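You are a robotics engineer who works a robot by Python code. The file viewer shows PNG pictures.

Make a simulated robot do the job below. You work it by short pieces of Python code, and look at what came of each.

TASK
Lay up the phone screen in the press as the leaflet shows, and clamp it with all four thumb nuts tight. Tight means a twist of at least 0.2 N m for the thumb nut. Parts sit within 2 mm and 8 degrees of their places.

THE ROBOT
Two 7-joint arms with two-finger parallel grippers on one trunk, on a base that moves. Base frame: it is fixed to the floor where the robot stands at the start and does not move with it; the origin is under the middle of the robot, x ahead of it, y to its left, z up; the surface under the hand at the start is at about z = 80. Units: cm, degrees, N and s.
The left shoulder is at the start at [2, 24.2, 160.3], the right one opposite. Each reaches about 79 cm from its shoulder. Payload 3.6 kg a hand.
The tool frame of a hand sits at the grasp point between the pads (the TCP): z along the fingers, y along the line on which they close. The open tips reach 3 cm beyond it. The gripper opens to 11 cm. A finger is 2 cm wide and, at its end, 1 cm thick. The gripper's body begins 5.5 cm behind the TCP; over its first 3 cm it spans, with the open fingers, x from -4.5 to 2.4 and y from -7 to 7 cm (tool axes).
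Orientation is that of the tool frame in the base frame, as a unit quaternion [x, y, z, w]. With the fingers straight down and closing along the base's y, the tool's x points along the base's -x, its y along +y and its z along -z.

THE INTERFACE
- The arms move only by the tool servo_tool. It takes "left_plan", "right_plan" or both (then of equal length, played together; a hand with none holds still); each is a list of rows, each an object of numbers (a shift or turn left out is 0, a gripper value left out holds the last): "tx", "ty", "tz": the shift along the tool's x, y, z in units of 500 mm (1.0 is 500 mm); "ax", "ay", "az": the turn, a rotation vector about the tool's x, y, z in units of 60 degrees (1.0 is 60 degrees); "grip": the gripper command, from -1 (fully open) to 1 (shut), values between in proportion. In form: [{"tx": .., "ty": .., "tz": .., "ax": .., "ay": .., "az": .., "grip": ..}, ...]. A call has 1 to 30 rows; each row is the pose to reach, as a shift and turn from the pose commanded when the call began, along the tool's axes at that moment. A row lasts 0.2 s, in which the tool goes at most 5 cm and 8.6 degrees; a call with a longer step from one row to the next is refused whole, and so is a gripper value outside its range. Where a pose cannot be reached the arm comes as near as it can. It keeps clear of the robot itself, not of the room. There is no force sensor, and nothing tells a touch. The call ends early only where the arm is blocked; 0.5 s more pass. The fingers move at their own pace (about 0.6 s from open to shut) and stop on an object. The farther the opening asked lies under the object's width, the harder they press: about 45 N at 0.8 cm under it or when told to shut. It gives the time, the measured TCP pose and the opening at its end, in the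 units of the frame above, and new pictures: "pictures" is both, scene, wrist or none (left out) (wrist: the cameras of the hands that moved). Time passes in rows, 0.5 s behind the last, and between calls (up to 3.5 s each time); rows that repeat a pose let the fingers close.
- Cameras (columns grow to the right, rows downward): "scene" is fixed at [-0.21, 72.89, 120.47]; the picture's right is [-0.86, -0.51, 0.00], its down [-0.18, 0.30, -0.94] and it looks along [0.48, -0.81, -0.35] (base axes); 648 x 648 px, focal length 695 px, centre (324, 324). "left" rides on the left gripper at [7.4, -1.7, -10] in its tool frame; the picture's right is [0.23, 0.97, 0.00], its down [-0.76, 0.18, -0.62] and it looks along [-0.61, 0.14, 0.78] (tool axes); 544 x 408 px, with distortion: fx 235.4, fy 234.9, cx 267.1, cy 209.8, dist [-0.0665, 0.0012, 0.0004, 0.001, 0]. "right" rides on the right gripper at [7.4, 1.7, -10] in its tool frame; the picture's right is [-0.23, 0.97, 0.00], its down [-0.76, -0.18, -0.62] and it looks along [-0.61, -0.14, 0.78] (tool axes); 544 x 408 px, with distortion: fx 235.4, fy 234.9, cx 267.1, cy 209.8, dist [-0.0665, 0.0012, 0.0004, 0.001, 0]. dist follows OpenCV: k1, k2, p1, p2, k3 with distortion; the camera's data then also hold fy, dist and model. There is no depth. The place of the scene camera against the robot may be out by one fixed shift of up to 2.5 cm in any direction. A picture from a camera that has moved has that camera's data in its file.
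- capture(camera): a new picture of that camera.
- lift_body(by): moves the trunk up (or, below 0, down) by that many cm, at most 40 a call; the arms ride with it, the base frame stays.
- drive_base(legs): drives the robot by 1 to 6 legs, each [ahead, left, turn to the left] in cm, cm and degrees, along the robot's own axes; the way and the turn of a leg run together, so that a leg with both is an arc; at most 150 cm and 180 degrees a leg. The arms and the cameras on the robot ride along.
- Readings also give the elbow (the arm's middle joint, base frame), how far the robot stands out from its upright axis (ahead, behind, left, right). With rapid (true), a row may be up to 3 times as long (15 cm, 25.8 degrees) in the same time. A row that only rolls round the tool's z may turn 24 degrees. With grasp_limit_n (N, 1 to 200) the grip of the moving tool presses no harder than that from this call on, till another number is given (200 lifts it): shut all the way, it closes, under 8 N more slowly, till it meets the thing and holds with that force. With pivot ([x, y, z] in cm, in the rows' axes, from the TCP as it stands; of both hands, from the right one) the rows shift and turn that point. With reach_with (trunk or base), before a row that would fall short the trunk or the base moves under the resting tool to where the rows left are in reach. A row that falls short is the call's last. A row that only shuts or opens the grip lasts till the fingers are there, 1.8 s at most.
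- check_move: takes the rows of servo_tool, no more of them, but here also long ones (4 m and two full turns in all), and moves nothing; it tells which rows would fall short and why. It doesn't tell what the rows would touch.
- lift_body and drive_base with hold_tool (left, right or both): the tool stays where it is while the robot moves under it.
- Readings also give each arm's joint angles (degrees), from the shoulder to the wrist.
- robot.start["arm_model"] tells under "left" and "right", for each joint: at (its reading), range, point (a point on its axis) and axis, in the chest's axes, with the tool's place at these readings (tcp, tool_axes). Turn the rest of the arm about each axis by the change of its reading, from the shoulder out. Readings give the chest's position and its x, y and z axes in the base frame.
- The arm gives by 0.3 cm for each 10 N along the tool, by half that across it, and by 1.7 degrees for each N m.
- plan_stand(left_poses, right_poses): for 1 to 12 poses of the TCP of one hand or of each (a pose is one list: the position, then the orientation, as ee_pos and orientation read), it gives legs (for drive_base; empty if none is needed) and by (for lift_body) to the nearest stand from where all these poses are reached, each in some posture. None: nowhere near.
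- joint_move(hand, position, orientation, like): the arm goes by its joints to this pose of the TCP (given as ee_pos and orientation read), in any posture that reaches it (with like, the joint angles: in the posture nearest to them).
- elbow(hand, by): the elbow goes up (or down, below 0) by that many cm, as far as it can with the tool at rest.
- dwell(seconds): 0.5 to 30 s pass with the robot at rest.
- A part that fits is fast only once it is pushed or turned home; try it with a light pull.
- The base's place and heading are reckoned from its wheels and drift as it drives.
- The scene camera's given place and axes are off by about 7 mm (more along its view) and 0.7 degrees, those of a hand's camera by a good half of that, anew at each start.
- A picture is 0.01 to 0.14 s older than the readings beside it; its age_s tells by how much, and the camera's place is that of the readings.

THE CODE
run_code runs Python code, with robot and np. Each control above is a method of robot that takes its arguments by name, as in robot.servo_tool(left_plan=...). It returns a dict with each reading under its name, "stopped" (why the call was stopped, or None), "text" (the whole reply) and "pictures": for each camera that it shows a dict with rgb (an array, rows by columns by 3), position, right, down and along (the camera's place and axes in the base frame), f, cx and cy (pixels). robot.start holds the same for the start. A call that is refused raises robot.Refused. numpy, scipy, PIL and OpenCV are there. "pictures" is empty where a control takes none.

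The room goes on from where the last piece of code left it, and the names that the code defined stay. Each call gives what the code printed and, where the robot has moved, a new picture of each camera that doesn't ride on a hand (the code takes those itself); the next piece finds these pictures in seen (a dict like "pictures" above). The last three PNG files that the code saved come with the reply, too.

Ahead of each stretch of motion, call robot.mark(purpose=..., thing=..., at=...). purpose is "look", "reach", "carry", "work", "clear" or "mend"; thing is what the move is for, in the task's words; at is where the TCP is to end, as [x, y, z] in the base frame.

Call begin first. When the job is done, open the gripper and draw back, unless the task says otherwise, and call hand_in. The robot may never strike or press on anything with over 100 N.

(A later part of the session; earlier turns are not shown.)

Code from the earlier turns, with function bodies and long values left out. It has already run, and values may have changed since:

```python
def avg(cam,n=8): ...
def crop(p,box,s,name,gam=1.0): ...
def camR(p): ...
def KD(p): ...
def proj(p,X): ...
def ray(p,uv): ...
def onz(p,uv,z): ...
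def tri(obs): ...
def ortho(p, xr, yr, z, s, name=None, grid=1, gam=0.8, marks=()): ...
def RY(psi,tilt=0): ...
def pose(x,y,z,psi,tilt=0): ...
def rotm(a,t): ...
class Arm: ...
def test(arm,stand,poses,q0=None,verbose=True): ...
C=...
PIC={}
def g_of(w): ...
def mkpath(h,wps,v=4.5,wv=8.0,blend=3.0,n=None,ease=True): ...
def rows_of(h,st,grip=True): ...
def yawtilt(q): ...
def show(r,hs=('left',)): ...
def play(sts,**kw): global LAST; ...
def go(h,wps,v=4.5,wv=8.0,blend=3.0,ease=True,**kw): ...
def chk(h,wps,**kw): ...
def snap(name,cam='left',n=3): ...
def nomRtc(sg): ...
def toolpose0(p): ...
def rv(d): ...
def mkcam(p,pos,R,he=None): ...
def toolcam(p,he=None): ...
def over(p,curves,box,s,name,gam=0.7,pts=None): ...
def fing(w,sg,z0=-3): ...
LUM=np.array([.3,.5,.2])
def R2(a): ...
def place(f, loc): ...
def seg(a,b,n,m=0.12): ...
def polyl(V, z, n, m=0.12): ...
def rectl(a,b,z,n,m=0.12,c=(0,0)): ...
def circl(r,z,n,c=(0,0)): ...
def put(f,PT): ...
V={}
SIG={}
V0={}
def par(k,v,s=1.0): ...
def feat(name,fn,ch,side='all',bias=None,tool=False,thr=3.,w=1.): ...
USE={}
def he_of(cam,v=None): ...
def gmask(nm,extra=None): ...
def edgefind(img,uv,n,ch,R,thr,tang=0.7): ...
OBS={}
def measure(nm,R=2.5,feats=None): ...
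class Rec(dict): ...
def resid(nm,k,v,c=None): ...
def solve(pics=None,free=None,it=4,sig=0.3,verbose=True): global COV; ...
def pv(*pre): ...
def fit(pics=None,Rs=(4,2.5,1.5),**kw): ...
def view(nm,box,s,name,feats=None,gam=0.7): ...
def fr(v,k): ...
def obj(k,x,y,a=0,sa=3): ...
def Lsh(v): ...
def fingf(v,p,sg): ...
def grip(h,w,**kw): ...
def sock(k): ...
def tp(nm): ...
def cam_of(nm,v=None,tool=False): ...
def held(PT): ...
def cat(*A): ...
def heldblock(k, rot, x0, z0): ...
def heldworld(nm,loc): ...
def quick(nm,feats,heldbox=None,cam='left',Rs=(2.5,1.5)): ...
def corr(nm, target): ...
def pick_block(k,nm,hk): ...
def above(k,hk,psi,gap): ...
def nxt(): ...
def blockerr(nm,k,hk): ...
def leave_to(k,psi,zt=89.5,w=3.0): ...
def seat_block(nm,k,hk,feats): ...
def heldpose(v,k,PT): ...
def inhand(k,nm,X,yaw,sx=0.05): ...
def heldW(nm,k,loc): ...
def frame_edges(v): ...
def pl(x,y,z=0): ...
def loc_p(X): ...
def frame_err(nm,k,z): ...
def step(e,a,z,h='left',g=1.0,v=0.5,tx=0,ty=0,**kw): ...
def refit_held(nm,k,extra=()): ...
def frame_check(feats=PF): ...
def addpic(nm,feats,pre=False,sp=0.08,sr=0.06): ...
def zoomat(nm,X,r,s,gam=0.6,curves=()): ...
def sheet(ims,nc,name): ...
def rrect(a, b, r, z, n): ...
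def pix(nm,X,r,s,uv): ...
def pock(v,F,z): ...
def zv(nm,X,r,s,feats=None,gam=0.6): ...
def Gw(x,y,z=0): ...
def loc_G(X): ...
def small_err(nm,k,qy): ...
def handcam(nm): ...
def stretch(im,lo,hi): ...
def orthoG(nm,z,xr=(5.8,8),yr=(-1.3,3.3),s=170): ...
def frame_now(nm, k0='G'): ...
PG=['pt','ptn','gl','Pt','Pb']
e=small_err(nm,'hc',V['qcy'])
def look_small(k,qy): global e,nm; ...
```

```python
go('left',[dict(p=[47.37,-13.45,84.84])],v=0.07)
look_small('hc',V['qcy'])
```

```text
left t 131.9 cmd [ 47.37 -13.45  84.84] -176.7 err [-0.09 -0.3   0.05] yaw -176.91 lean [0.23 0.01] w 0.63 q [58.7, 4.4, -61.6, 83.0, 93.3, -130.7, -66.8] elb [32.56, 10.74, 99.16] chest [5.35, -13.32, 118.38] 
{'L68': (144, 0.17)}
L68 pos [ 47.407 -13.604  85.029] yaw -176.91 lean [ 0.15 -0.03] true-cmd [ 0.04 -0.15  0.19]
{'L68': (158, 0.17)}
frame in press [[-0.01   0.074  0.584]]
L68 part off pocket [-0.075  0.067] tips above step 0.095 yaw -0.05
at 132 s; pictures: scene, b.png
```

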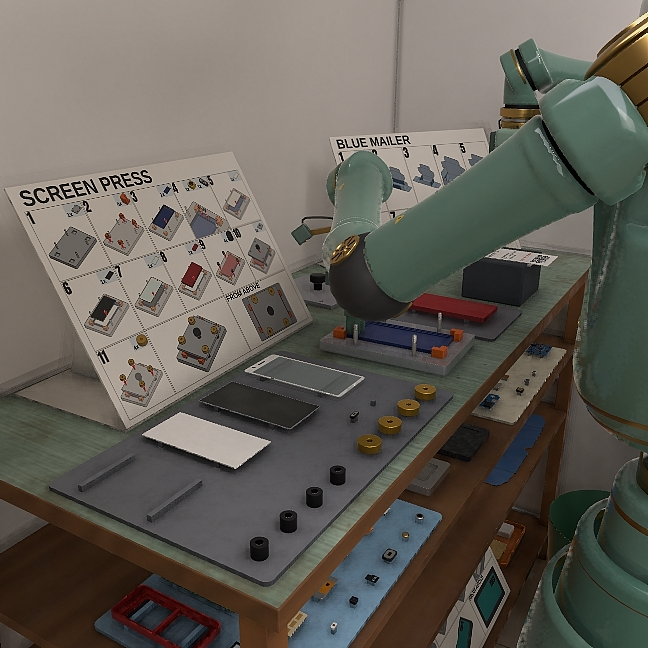

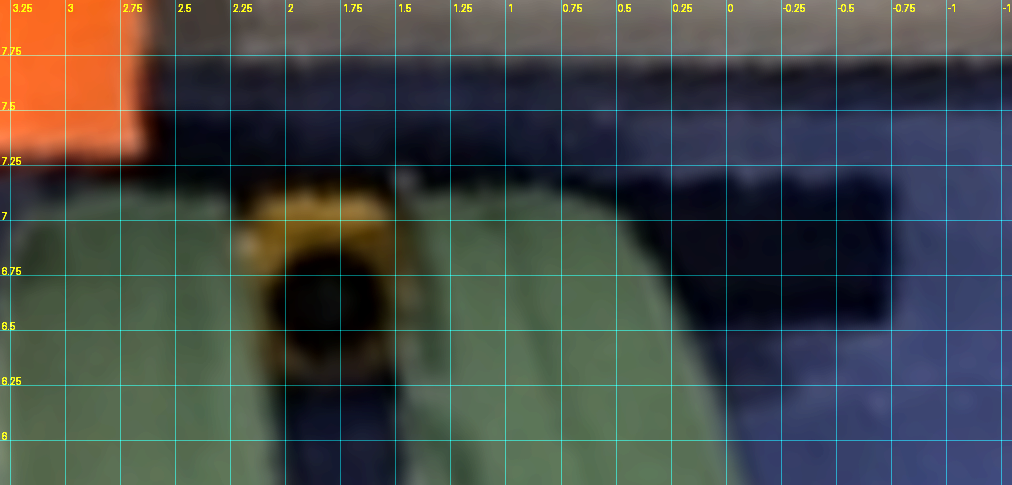

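```python
go('left',[dict(p=[47.745,-13.9,84.83])],v=0.075)
look_small('hc',V['qcy'])
```

```text
left t 133.8 cmd [ 47.74 -13.9   84.83] -176.7 err [-0.21  0.05  0.2 ] yaw -177.02 lean [-0.13  0.46] w 0.62 q [59.2, 3.5, -61.7, 81.3, 93.5, -130.8, -67.2] elb [32.15, 10.29, 99.48] chest [5.29, -13.31, 118.39] 
{'L69': (142, 0.15)}
L69 pos [ 47.592 -13.773  85.043] yaw -177.0 lean [-0.18  0.33] true-cmd [-0.15  0.13  0.21]
{'L69': (155, 0.16)}
frame in press [[ 0.119 -0.071  0.584]]
L69 part off pocket [-0.044  0.052] tips above step 0.109 yaw -0.13
at 134 s; pictures: scene, b.png
```

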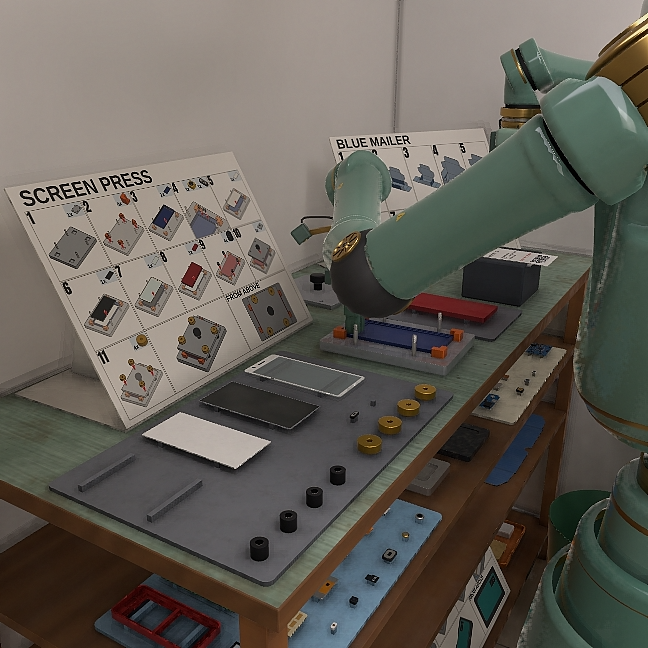

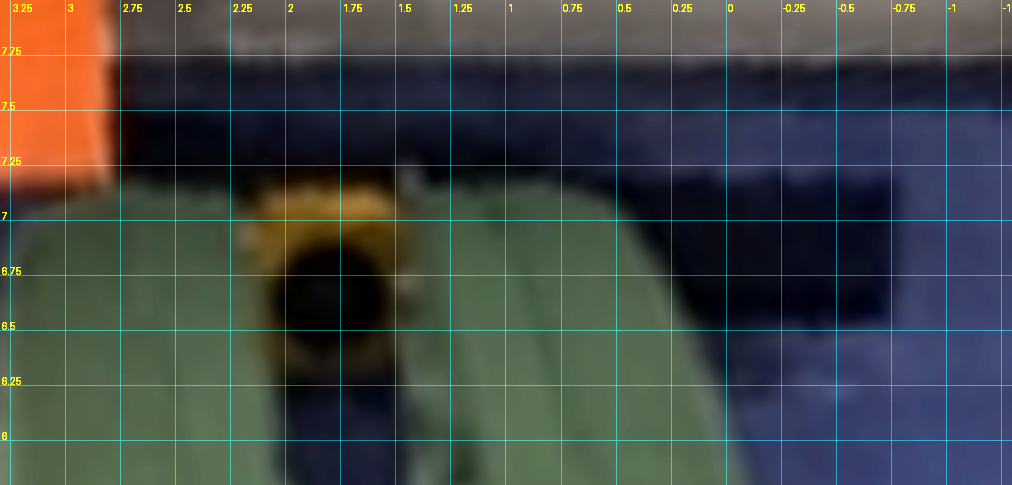

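```python
go('left',[dict(p=[47.62,-13.77,84.86])],v=0.08)
look_small('hc',V['qcy'])
if abs(e[0]+0.02)<0.035 and abs(e[1]-0.01)<0.05:
    robot.mark(purpose='clear',thing='front camera',at=[47.6,-13.77,85.0])
    grip('left',1.15)
    nm=nxt(); quick(nm,PG,Rs=(4,2,1.5)); frame_now(nm)
    sheet([stretch(orthoG(nm,V['qz'],s=220),0,110)],1,'a.png')
```

```text
left t 134.9 cmd [ 47.62 -13.77  84.86] -176.7 err [-0.11 -0.08  0.16] yaw -176.91 lean [0.11 0.23] w 0.62 q [59.1, 3.9, -61.8, 82.0, 93.2, -130.7, -67.0] elb [32.27, 10.36, 99.28] chest [5.44, -13.18, 118.31] 
{'L70': (142, 0.16)}
L70 pos [ 47.577 -13.773  85.036] yaw -176.95 lean [0.07 0.24] true-cmd [-0.04 -0.    0.18]
{'L70': (155, 0.16)}
frame in press [[ 0.117 -0.072  0.584]]
L70 part off pocket [-0.046  0.048] tips above step 0.102 yaw -0.08
left t 135.7 cmd [ 47.62 -13.77  84.86] -176.7 err [-0.21 -0.08  0.23] yaw -177.02 lean [ 0.   -0.11] w 1.08 q [59.0, 3.8, -61.6, 82.0, 93.1, -130.3, -67.3] elb [32.27, 10.36, 99.28] chest [5.43, -13.21, 118.31] 
{'L71': (142, 0.3)}
L71 pos [ 47.58  -13.932  85.063] yaw -176.98 lean [ 0.07 -0.04] true-cmd [-0.04 -0.16  0.2 ]
{'L71': (152, 0.32)}
frame in press [[0.007 0.013 0.584]]
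at 136 s; pictures: scene, b.png, a.png
```

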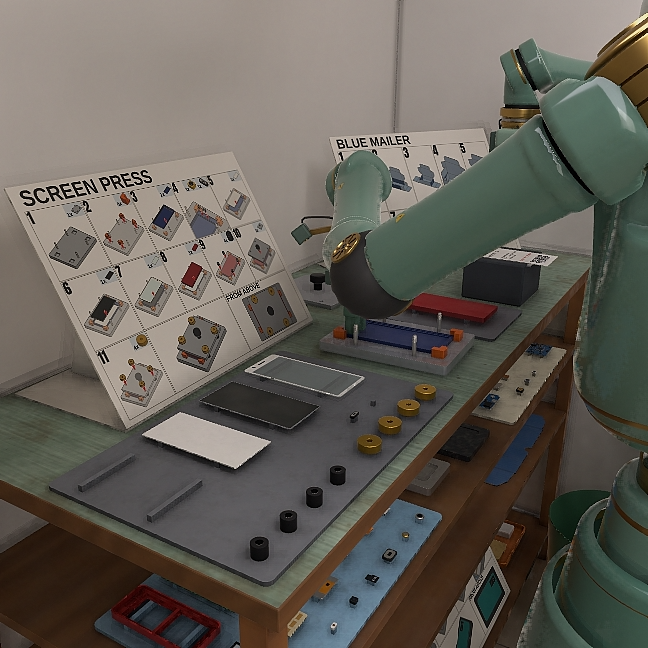

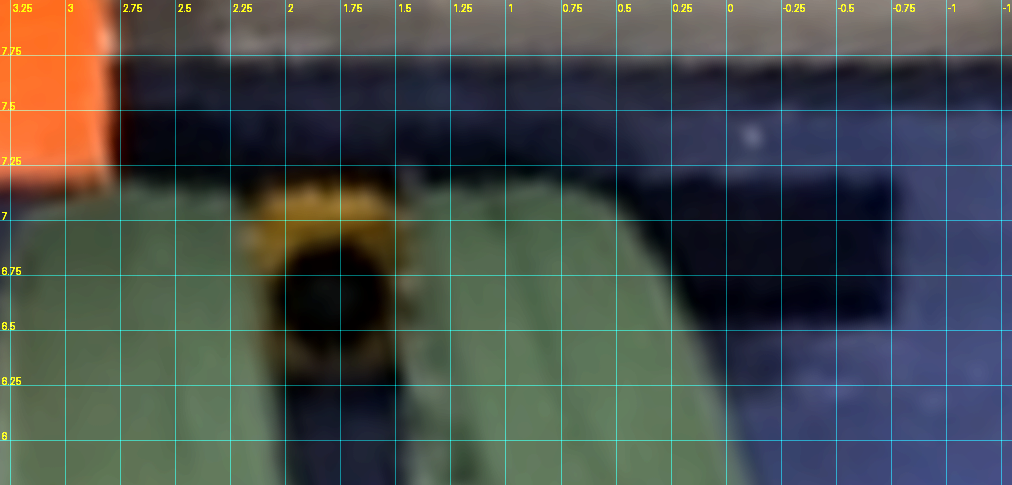

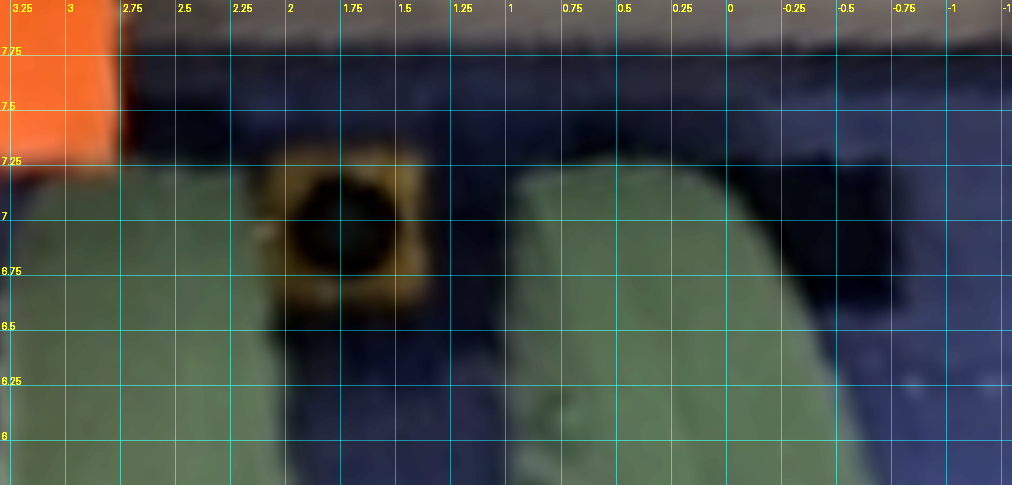

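```python
c=C['left']['p']; x,y=V['ex']-0.55,V['ey']
robot.mark(purpose='reach',thing='earpiece',at=[x,y,84.3])
go('left',[dict(p=[c[0]-0.05,c[1],86.3],v=1.2,blend=0.3),dict(p=[c[0]-0.05,c[1],89.5],v=3),dict(p=[x,y,89.0],psi=-180,w=2.2),dict(p=[x,y,85.0],v=1.3)],blend=1.8)
ME=['gl','lc','wh','n0t','n1t','n3t','s0t','s0b','s1t','em','et','eb']
nm=nxt(); snap(nm); addpic(nm,ME+['f+','f-']); fit([nm],Rs=(5,3,1.5),free=lambda u:u.startswith(nm+'_')); print(nm,tp(nm))
USE[nm]+=[]; fit([nm,'L39','L7','L6'],Rs=(1.5,),free=lambda u:u in('ex','ey','ez','ea') or u.startswith(nm+'_')); pv('e')
view(nm,(0,0,544,300),2.6,'b.png',gam=0.6); view(nm,(220,120,330,210),11,'a.png',gam=0.6)
```

```text
left t 138.4 cmd [34.77  8.61 85.  ] -180.0 err [-0.05  0.08 -0.1 ] yaw 179.66 lean [0.   0.23] w 2.18 q [36.2, 48.2, -48.9, 129.7, 100.4, -129.9, -70.9] elb [19.34, 32.63, 99.33] chest [5.46, -13.19, 118.32] 
{'L72': (255, 0.26)}
L72 (array([34.86140795,  8.62286325, 84.9686116 ]), np.float64(179.720012645343), array([-0.05177139,  0.19151181]))
{'L72': (255, 0.27), 'L39': (308, 0.26), 'L7': (419, 0.25), 'L6': (497, 0.17)}
ex=35.320(0.003)  ey=8.613(0.006)  ea=0.074(0.516)  ez=81.388(0.007)  el=1.408(0.000)  ew=0.571(0.000)  eh=0.219(0.000)  eml=1.127(0.000)  emw=0.365(0.000)
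at 138 s; pictures: scene, b.png, a.png
```

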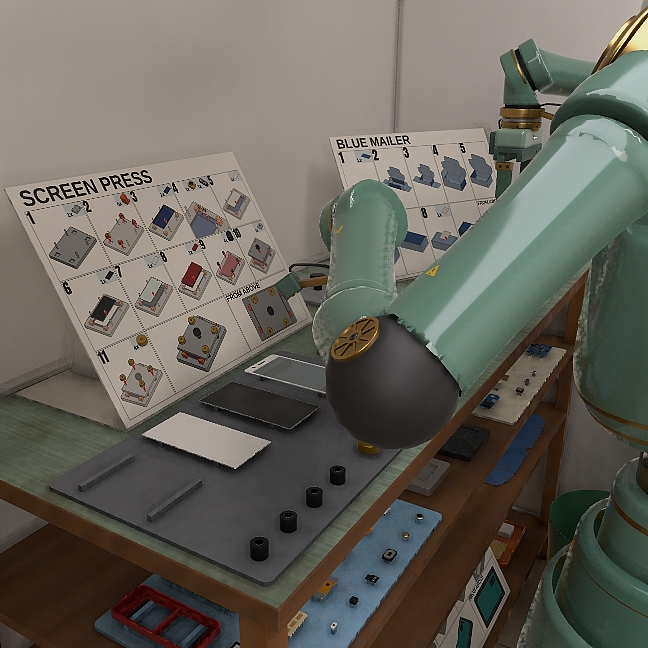

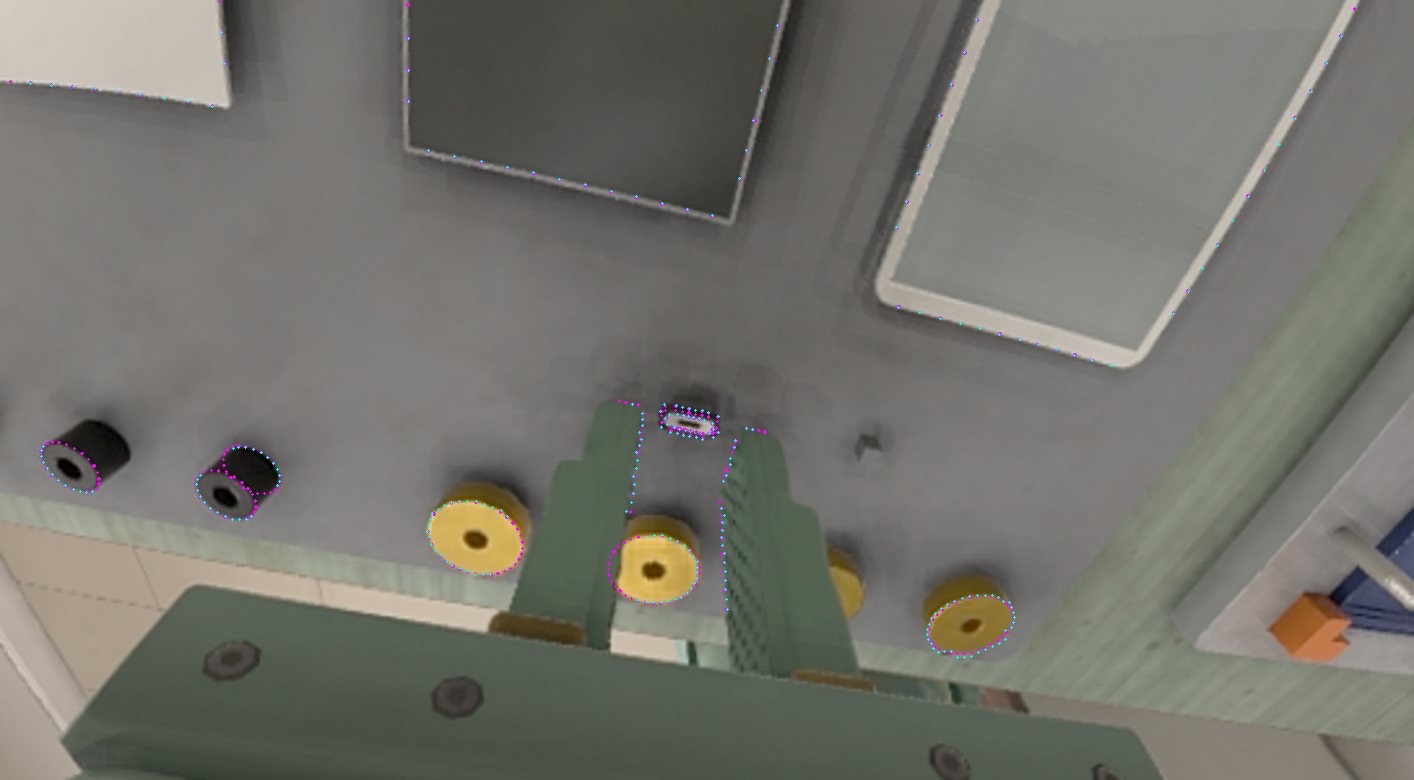

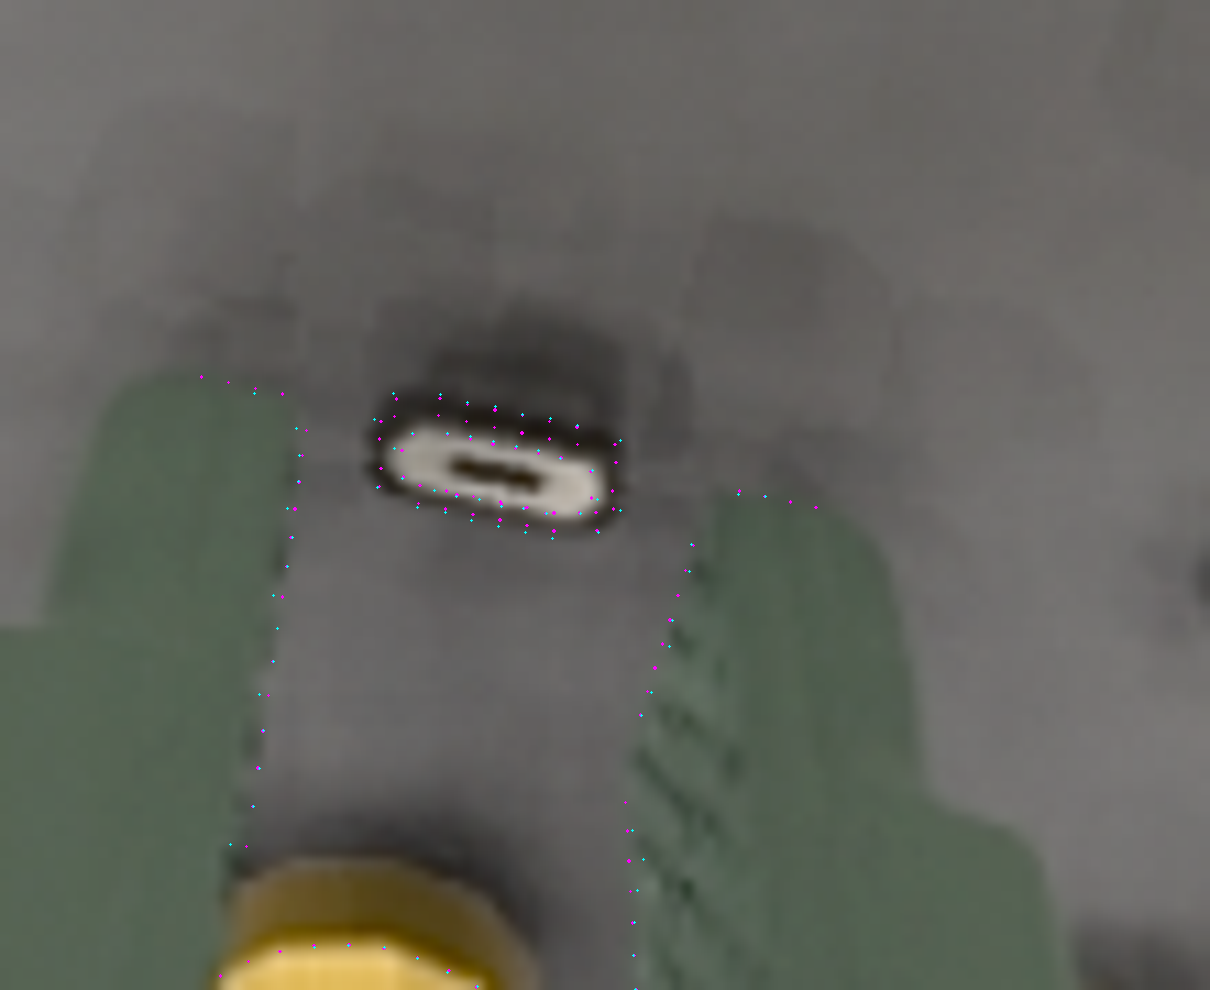

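```python
tg=np.array([V['ex']-0.55,V['ey'],84.31]); d=corr(nm,tg)
go('left',[dict(dp=d*[1,.7,1],psi=-179.8,w=1.85)],v=0.25)
nm=nxt(); t=quick(nm,ME,Rs=(4,2,1.5)); e=tg-t[0]; print('to go',e.round(3))
if abs(e[2])<0.045 and abs(e[1])<0.14 and abs(e[0])<0.15:
    grip('left',0,grasp_limit_n=6)
    nm=nxt(); t=quick(nm,ME[:-3],Rs=(4,2,1.5)); print('to go',(tg-t[0]).round(3))
view(nm,(220,120,330,210),11,'a.png',gam=0.5,feats=['em','f+','f-'])
```

```text
left t 139.9 cmd [34.68  8.61 84.34] -179.8 err [-0.05  0.03 -0.07] yaw -179.77 lean [-0.12  0.23] w 2.05 q [35.2, 47.9, -48.9, 129.3, 98.8, -129.1, -71.3] elb [19.1, 32.42, 98.92] chest [5.45, -13.19, 118.33] 
{'L73': (212, 0.29)}
L73 pos [34.736  8.56  84.397] yaw -179.78 lean [-0.14  0.22] true-cmd [ 0.06 -0.05  0.06]
to go [ 0.033  0.053 -0.087]
at 140 s; pictures: scene, a.png
```

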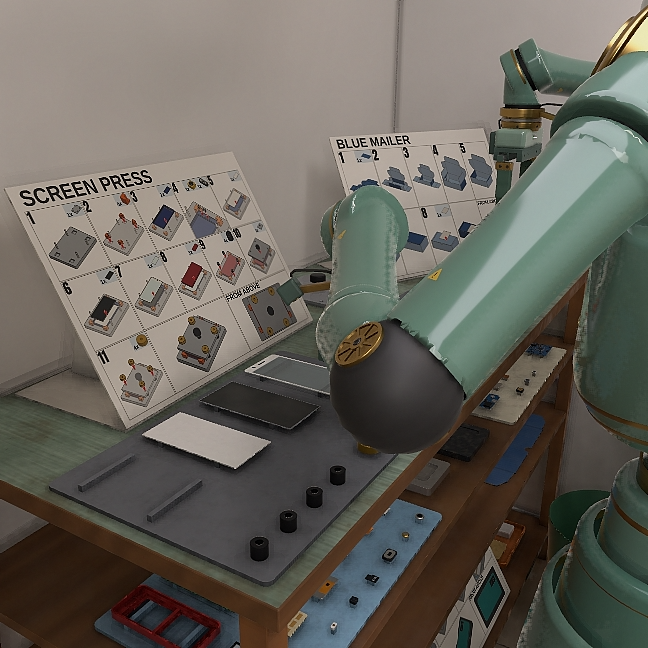

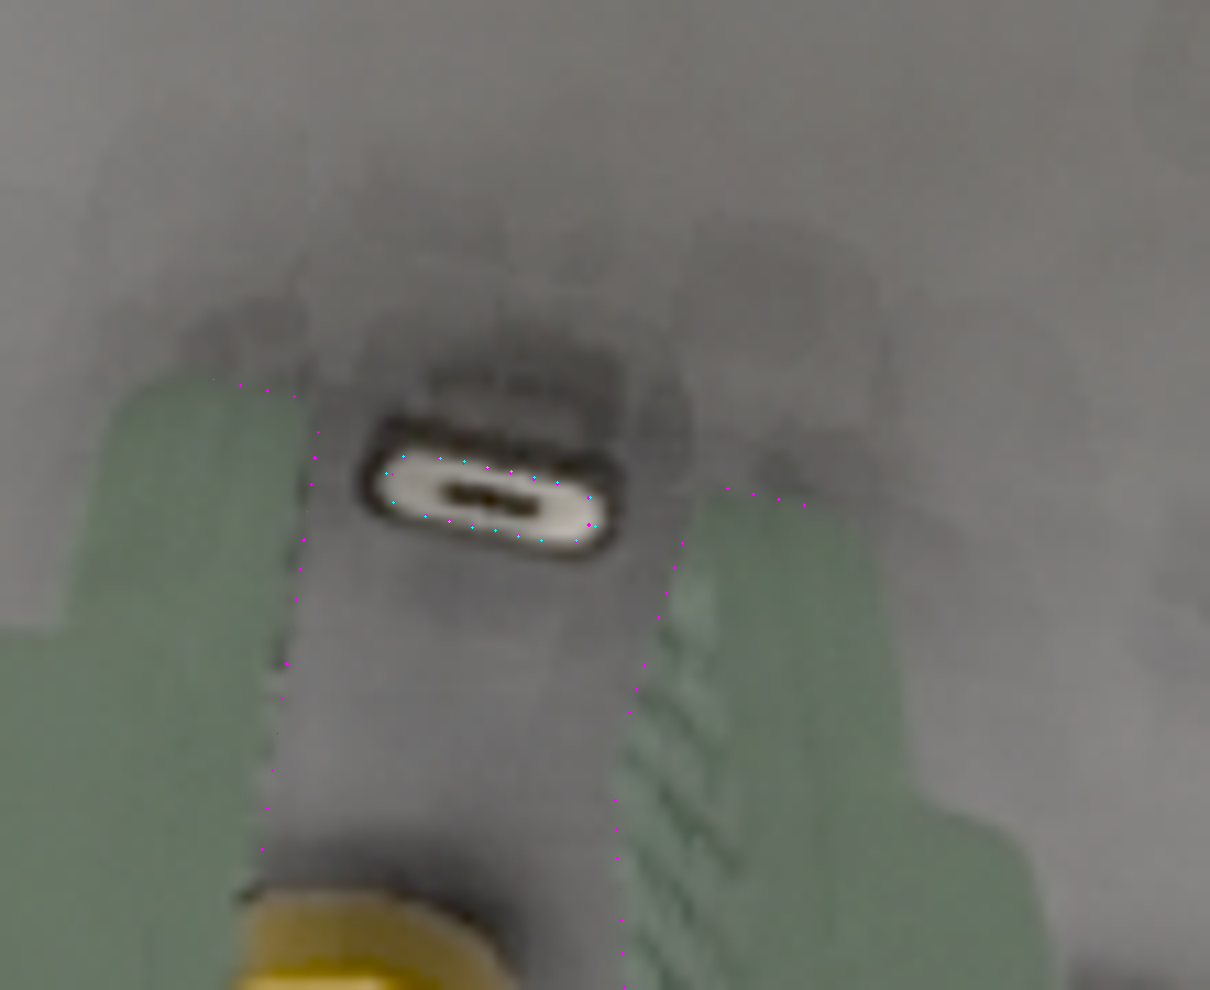

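```python
go('left',[dict(dp=[0,0.02,-0.08])],v=0.08)
nm=nxt(); t=quick(nm,ME,Rs=(4,2,1.5)); e=tg-t[0]; print('to go',e.round(3))
if -0.035<e[2]<0.06 and abs(e[1])<0.14 and abs(e[0])<0.16:
    grip('left',0,grasp_limit_n=6)
    nm=nxt(); t=quick(nm,ME[:-3],Rs=(4,2,1.5)); print('to go',(tg-t[0]).round(3))
view(nm,(220,120,330,210),11,'a.png',gam=0.5,feats=['em','f+','f-'])
```

```text
left t 140.9 cmd [34.68  8.63 84.26] -179.8 err [-0.07  0.    0.01] yaw -179.77 lean [-0.12  0.23] w 1.77 q [35.0, 47.8, -48.9, 129.0, 98.5, -128.9, -71.7] elb [19.1, 32.42, 98.92] chest [5.46, -13.19, 118.33] 
{'L74': (207, 0.27)}
L74 pos [34.761  8.579 84.209] yaw -179.77 lean [-0.2   0.24] true-cmd [ 0.08 -0.05 -0.05]
to go [0.009 0.034 0.101]
at 141 s; pictures: scene, a.png
```

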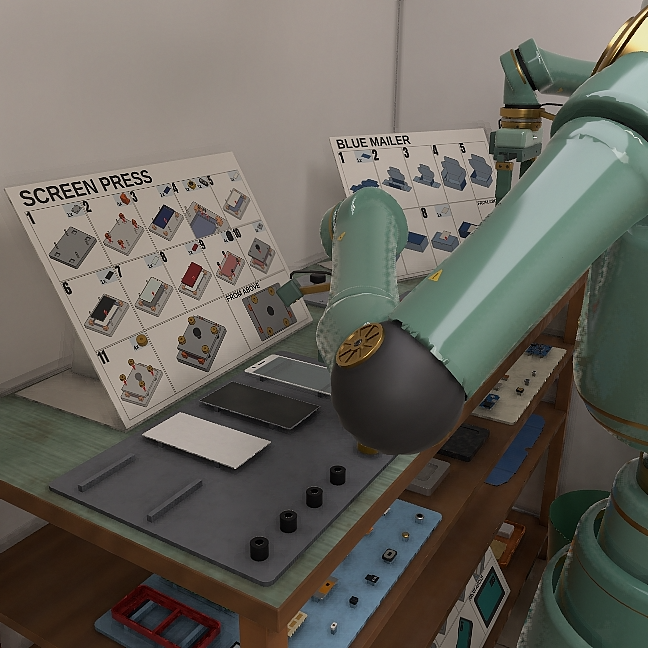

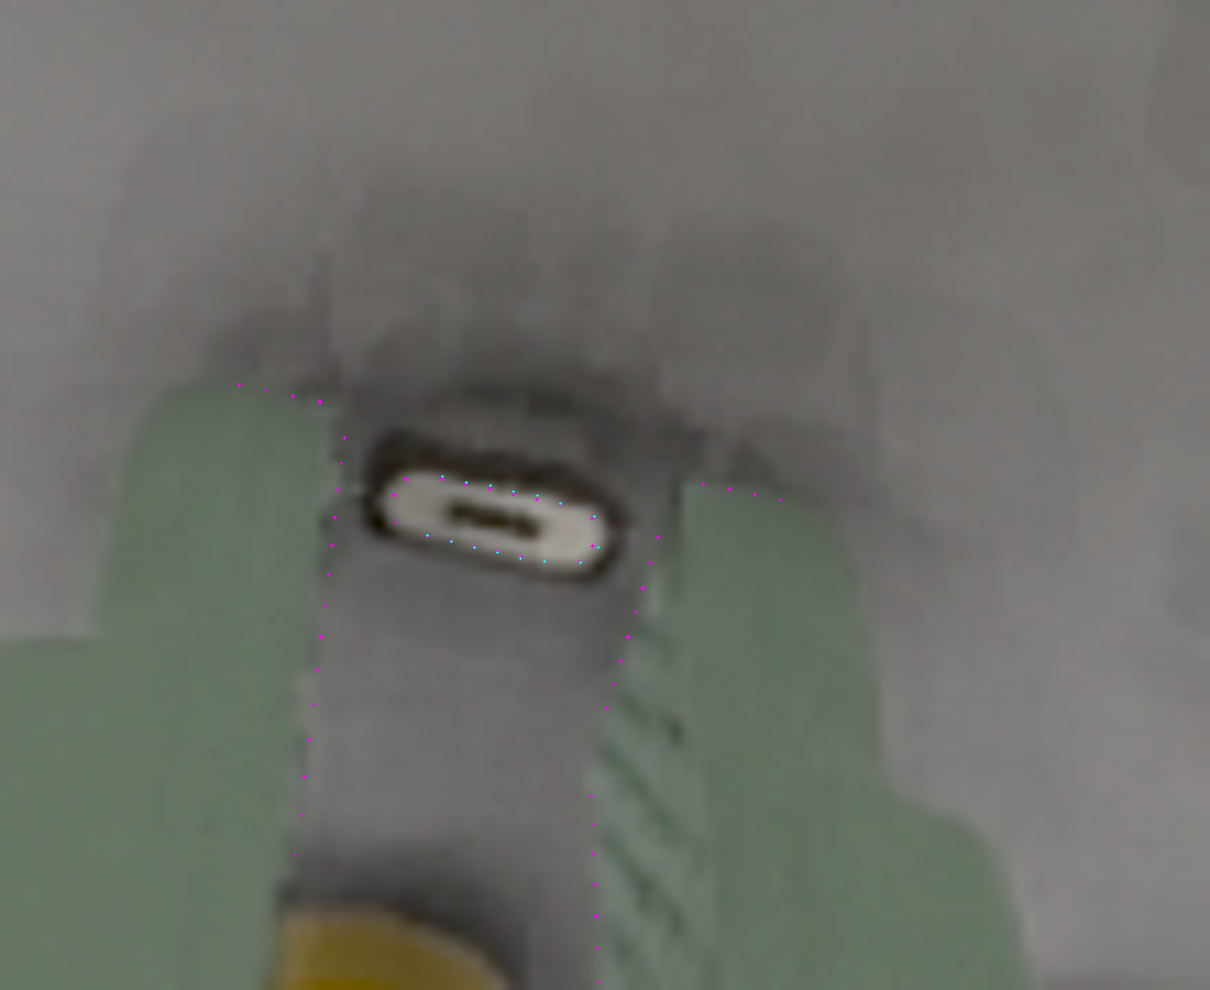

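```python
go('left',[dict(dp=[0.02,0.0,0.08])],v=0.08)
nm=nxt(); t=quick(nm,ME,Rs=(4,2,1.5)); e=tg-t[0]; print('to go',e.round(3))
if -0.05<e[2]<0.05 and abs(e[1])<0.14 and abs(e[0])<0.17:
    grip('left',0,grasp_limit_n=6)
    nm=nxt(); t=quick(nm,ME[:-3],Rs=(4,2,1.5)); print('to go',(tg-t[0]).round(3))
view(nm,(220,120,330,210),11,'a.png',gam=0.5,feats=['em','f+','f-'])
```

```text
left t 141.8 cmd [34.7   8.63 84.34] -179.8 err [-0.04  0.   -0.07] yaw -179.77 lean [-0.23  0.23] w 1.89 q [35.3, 47.8, -49.0, 129.0, 98.8, -129.0, -71.5] elb [19.07, 32.5, 98.52] chest [5.45, -13.19, 118.33] 
{'L75': (209, 0.23)}
L75 pos [34.827  8.564 84.32 ] yaw -179.74 lean [-0.18  0.26] true-cmd [ 0.13 -0.06 -0.02]
to go [-0.057  0.049 -0.01 ]
left t 143.1 cmd [34.7   8.63 84.34] -179.8 err [ 0.03 -0.11  0.01] yaw -179.89 lean [-0.11 -0.11] w 1.46 q [34.9, 48.0, -48.7, 129.1, 98.4, -128.5, -71.9] elb [19.02, 32.45, 98.94] chest [5.46, -13.2, 118.33] 
{'L76': (180, 0.25)}
L76 pos [34.748  8.533 84.284] yaw -179.78 lean [-0.14 -0.07] true-cmd [ 0.05 -0.09 -0.06]
to go [0.022 0.08  0.026]
at 143 s; pictures: scene, a.png
```

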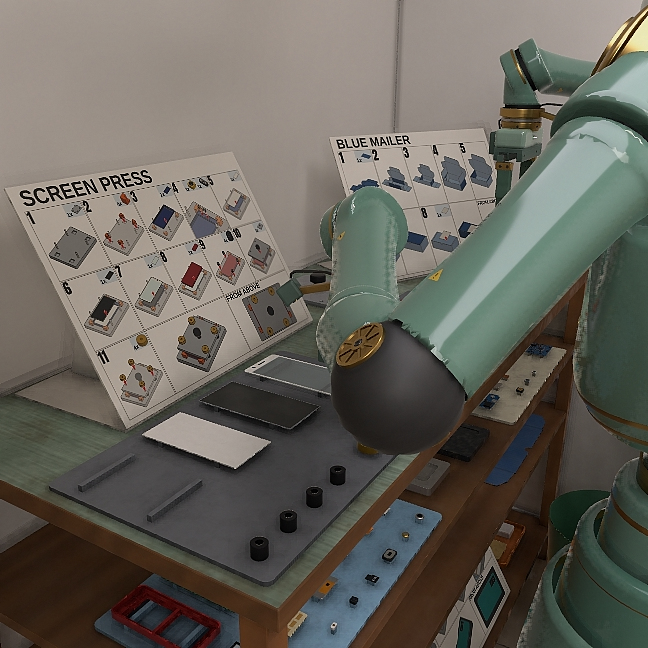

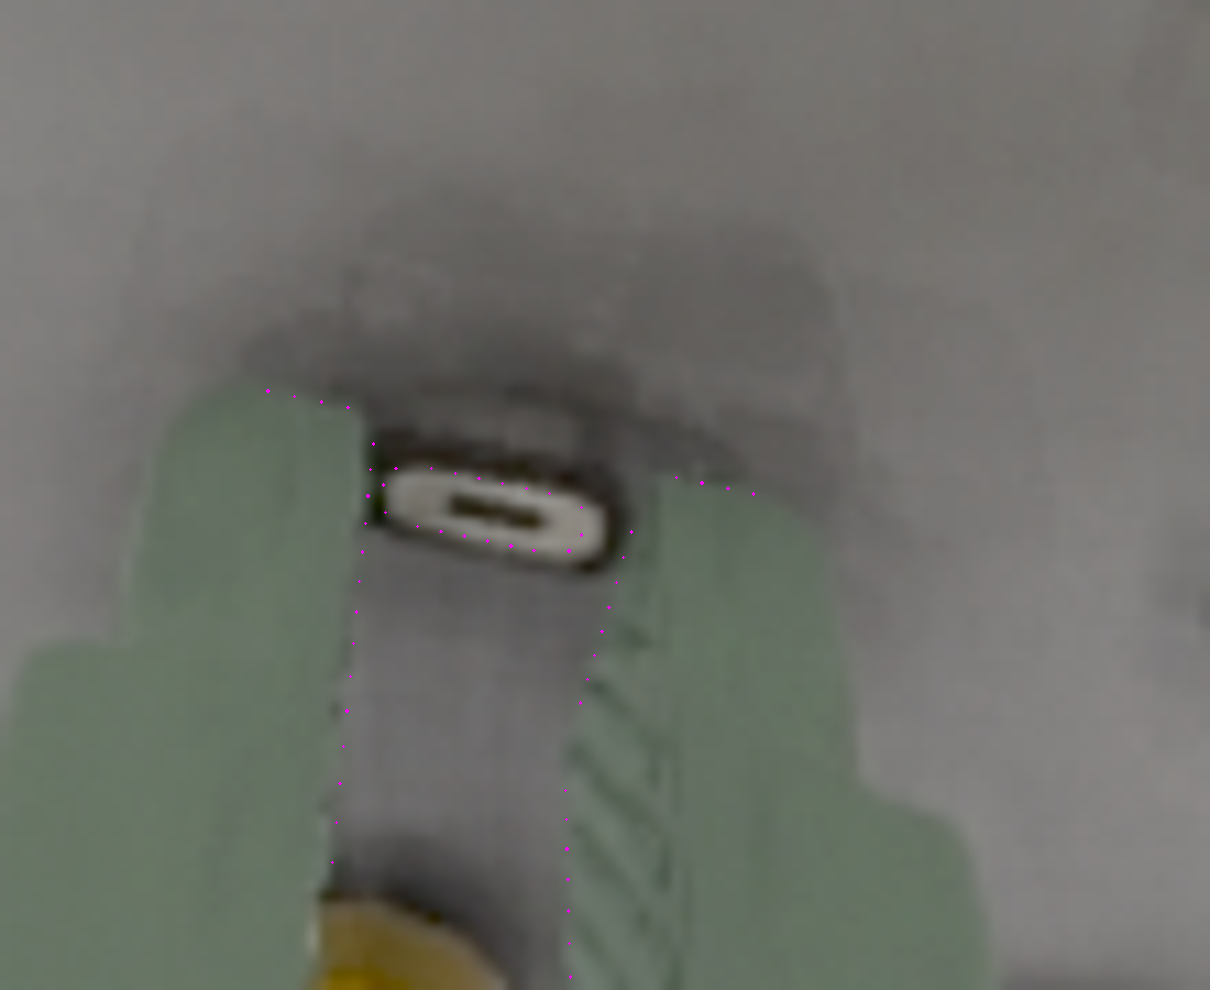

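```python
inhand('he',nm,[V['ex'],V['ey'],V['ez']],-180); V['hey']=V0['hey']=0; SIG['hey']=0.03; SIG['hea']=3; SIG['hez']=0.001
feat('hem',lambda v,p: heldpose(v,'he',rrect(v['emw'],v['eml'],.15,0,(8,1,1))),LUM,'all','b_em',tool=True)
for s in 'xya': V['G'+s]=V['GL70'+s]
psi=V['Ga']-180; o=R2(psi)@[V['hex'],0]; t=Gw(V['qx']-0.06,0.03,V['qz']+0.8+3.1)-[o[0],o[1],0]
robot.mark(purpose='carry',thing='earpiece',at=[t[0],t[1],t[2]-0.8])
go('left',[dict(dp=[0,0,5.1],v=2.5),dict(p=[t[0],t[1],89.5],psi=psi),dict(p=t,v=1.3)],blend=1.8,v=3.5)
nm=nxt(); quick(nm,PG,Rs=(5,3,1.5)); USE[nm].append('hem'); fit([nm],Rs=(2.5,1.5),free=lambda u:u.startswith('he')); pv('he')
PIC[nm]['held']=[((0.2,0.9),(-.75,.75),(2.85,3.2))]
sheet([stretch(orthoG(nm,V['qz'],s=220,xr=(5.3,8)),0,110)],1,'b.png'); view(nm,(200,100,350,210),9,'a.png',gam=0.5,feats=['Gq','hem','Gt'])
```

```text
in hand [-0.579 -0.081 -2.895] [-0.07  0.14 -0.22]
left t 146.1 cmd [ 47.67 -15.56  85.83] -176.9 err [ 0.05 -0.2  -0.17] yaw -177.14 lean [-0.12  0.11] w 1.46 q [59.9, 0.2, -60.9, 78.6, 93.0, -131.6, -66.9] elb [32.43, 8.39, 100.11] chest [5.45, -13.21, 118.34] 
{'L77': (137, 0.34)}
L77 pos [ 47.837 -15.725  85.769] yaw -177.18 lean [-0.2   0.12] true-cmd [ 0.17 -0.17 -0.06]
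{'L77': (159, 0.31)}
hex=-0.579(0.008)  hey=-0.011(0.015)  hez=-2.895(0.001)  her=-0.073(0.100)  hep=0.161(0.299)  hea=0.240(1.659)
at 146 s; pictures: scene, b.png, a.png
```

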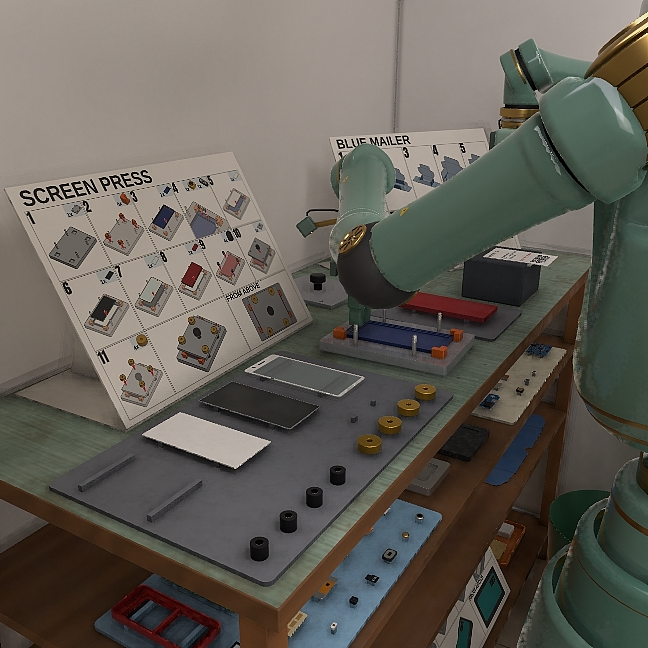

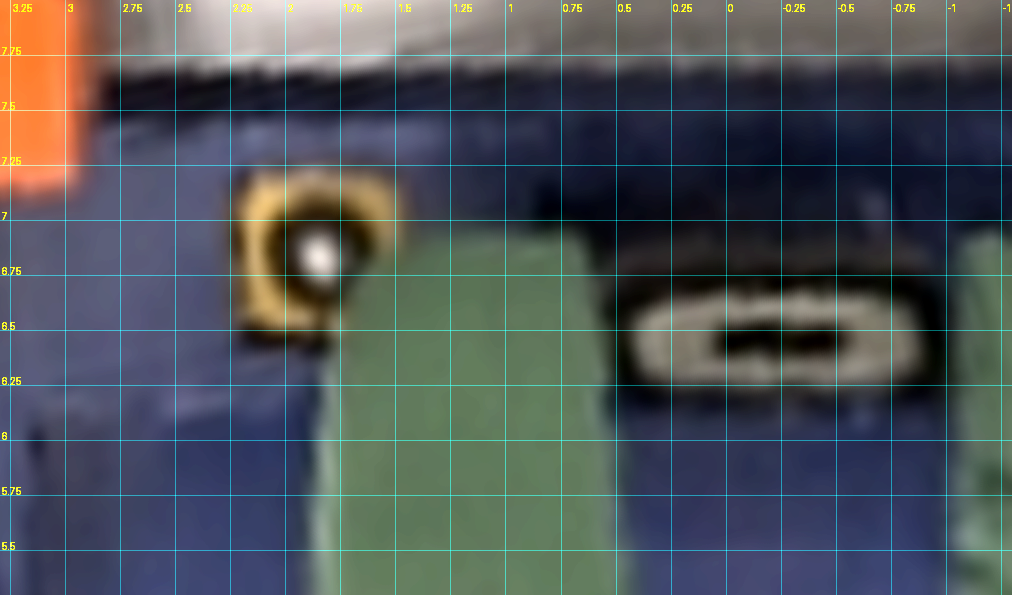

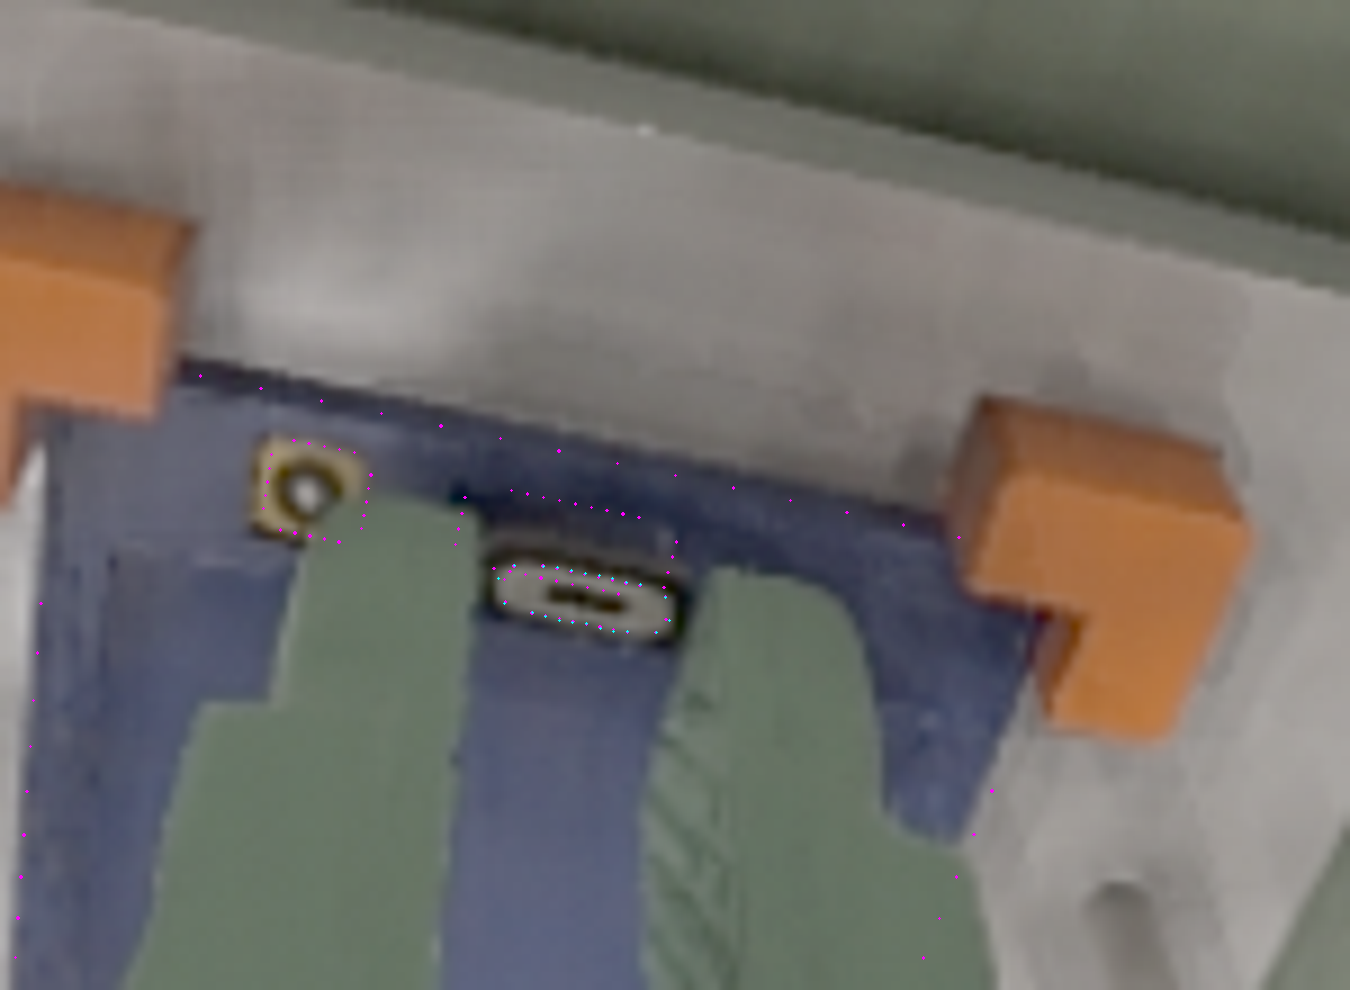

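```python
def press_feats(k):
    for s in 'xya': par(k+s,V['p'+s],0.3 if s!='a' else 1.0)
    feat(k+'t',lambda v,p: put(fr(v,k),rectl(v['pl'],v['pw'],v['pz'],[24,36,24,36],.06)),None,'far',bias='b_p',thr=4)
    feat(k+'n',lambda v,p: put(fr(v,k),rectl(v['pl']+2*v['pe'],v['pw']+2*v['pe'],v['pz'],[24,36,24,36],.06)),LUM,'near',bias='b_pn',thr=3)
    return [k+'t',k+'n']
for n_ in ('L50','L70','L71','L77'):
    k='u'+n_; fs=press_feats(k); old=list(USE[n_]); sv={f'{n_}_{i}':V[f'{n_}_{i}'] for i in range(6)}
    USE[n_]=['gl','Pt','Pb']+fs; fit([n_],Rs=(4,2.5,1.5),free=lambda u:u.startswith((n_+'_',k)))
    print(n_,np.round(np.array(fr(V,k))-fr(V,'p'),3),tp(n_)[0].round(3))
    if n_!='L77': USE[n_]=old; V.update(sv); measure(n_,1.5)
view('L77',(0,0,544,300),2.6,'b.png',gam=0.6)
```

```text
{'L50': (145, 0.16)}
L50 [0.004 0.004 0.045] [ 47.506 -13.712  85.026]
{'L70': (142, 0.16)}
L70 [0.007 0.011 0.017] [ 47.581 -13.762  85.032]
{'L71': (142, 0.14)}
L71 [-0.008  0.069  0.27 ] [ 47.556 -13.852  85.026]
{'L77': (137, 0.16)}
L77 [-0.004  0.063  0.309] [ 47.823 -15.643  85.745]
at 146 s; pictures: b.png
```

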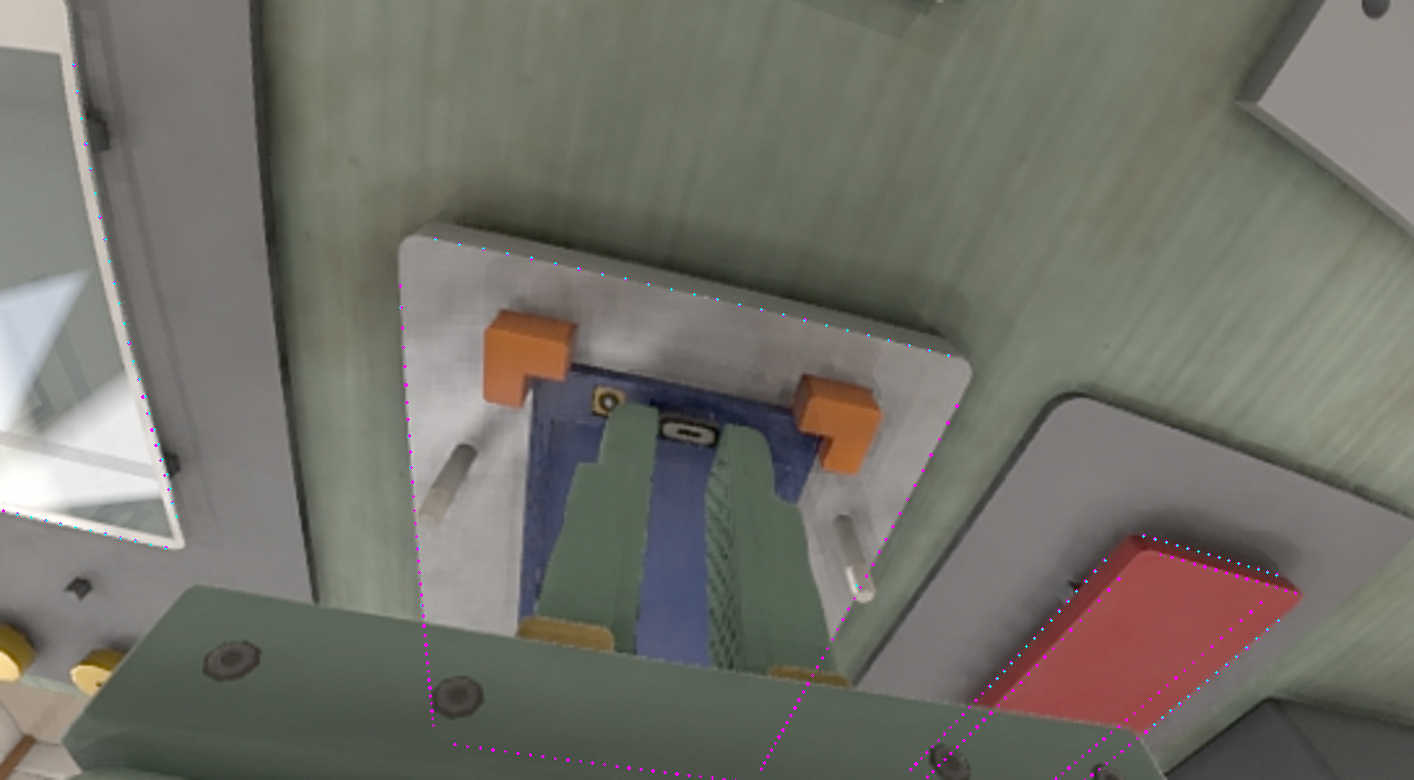

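```python
for s in 'xya': par('p0'+s,V['p'+s],0); V['p'+s]=V0['p'+s]=V['uL77'+s]
par('Gbh',0.55,0.1); par('Gwe',0,0.05)
def frame_feats(k):
    feat(k+'b',lambda v,p: put(fr(v,k),rectl(v['Fl'],v['Fw'],v['Gz']-v['Gbh'],[20,36,20,36],.14)),-LUM,'near',None,thr=4)
    feat(k+'t',lambda v,p: put(fr(v,k),rectl(v['Fl'],v['Fw']+v['Gwe'],v['Gz'],[20,36,20,36],.075)),-LUM,'far',None,thr=4)
    feat(k+'q',lambda v,p: pock(v,k,v['Gz']),-LUM,'all','b_q',thr=2)
    return [k+'b',k+'t',k+'q']
GP=['L52','L55','L58','L64','L67','L69']
for n_ in GP: USE[n_]=[f for f in USE[n_] if not f.startswith('G')]+frame_feats('G'+n_); V['G'+n_+'a']=V0['G'+n_+'a']=V['p0a']; SIG['G'+n_+'a']=0.3
for R in (2.5,1.5,1.2):
    for n_ in GP: measure(n_,R,[f for f in USE[n_] if f.startswith('G')])
    solve(GP,free=lambda u:u.startswith('GL') or u in('Gbh','Gwe'),verbose=False)
pv('Gbh','Gwe')
for n_ in GP: print(n_,[ (f[-1],len(OBS[n_][f][0]),round(float(np.median(resid(n_,f,V))),2),round(float(resid(n_,f,V).std()),2)) for f in USE[n_] if f.startswith('G') and f in OBS[n_]],np.round(fr(V,'G'+n_),3))
def frame_now(nm,q=False):
    k='G'+nm
    for s,sg in zip('xya',(0.15,0.15,0.3)): par(k+s,V['G'+s] if s!='a' else V['pa'],sg)
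    USE[nm]+=frame_feats(k)[:3 if q else 2]; fit([nm],Rs=(3,2,1.3),free=lambda u:u.startswith(k))
    for s in 'xya': V['G'+s]=V[k+s]
    print('frame in press',loc_p([V['Gx'],V['Gy'],V['Gz']]).round(3),round(V['Ga']-V['pa'],2))
frame_now('L77'); e=small_err('L77','he',0)
sheet([stretch(orthoG('L77',V['qz'],s=220,xr=(5.3,8)),0,110)],1,'b.png'); view('L77',(180,100,370,260),7,'a.png',gam=0.5,feats=['GL77b','GL77t','GL77q'])
```

```text
Gbh=0.435(0.013)
Gwe=-0.043(0.011)
L52 [('b', 20, 0.02, 0.15), ('t', 14, 0.01, 0.15), ('q', 13, -0.23, 0.17)] [ 41.324 -15.798   3.206]
L55 [('b', 20, 0.0, 0.14), ('t', 14, 0.01, 0.11), ('q', 11, -0.1, 0.16)] [ 41.319 -15.848   3.102]
L58 [('b', 20, 0.0, 0.17), ('t', 14, 0.03, 0.13), ('q', 13, -0.11, 0.16)] [ 41.32  -15.771   3.112]
L64 [('b', 20, 0.01, 0.14), ('t', 14, -0.01, 0.09), ('q', 13, -0.13, 0.19)] [ 41.373 -15.854   3.203]
L67 [('b', 20, 0.03, 0.18), ('t', 13, -0.0, 0.12), ('q', 11, -0.22, 0.22)] [ 41.461 -15.906   3.036]
L69 [('b', 20, 0.01, 0.19), ('t', 14, 0.02, 0.08), ('q', 13, -0.21, 0.18)] [ 41.456 -15.906   3.02 ]
{'L77': (173, 0.15)}
frame in press [[ 0.072 -0.019  0.584]] -0.04
L77 part off pocket [ 0.122 -0.207] tips above step 0.811 yaw -0.51
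at 146 s; pictures: b.png, a.png
```

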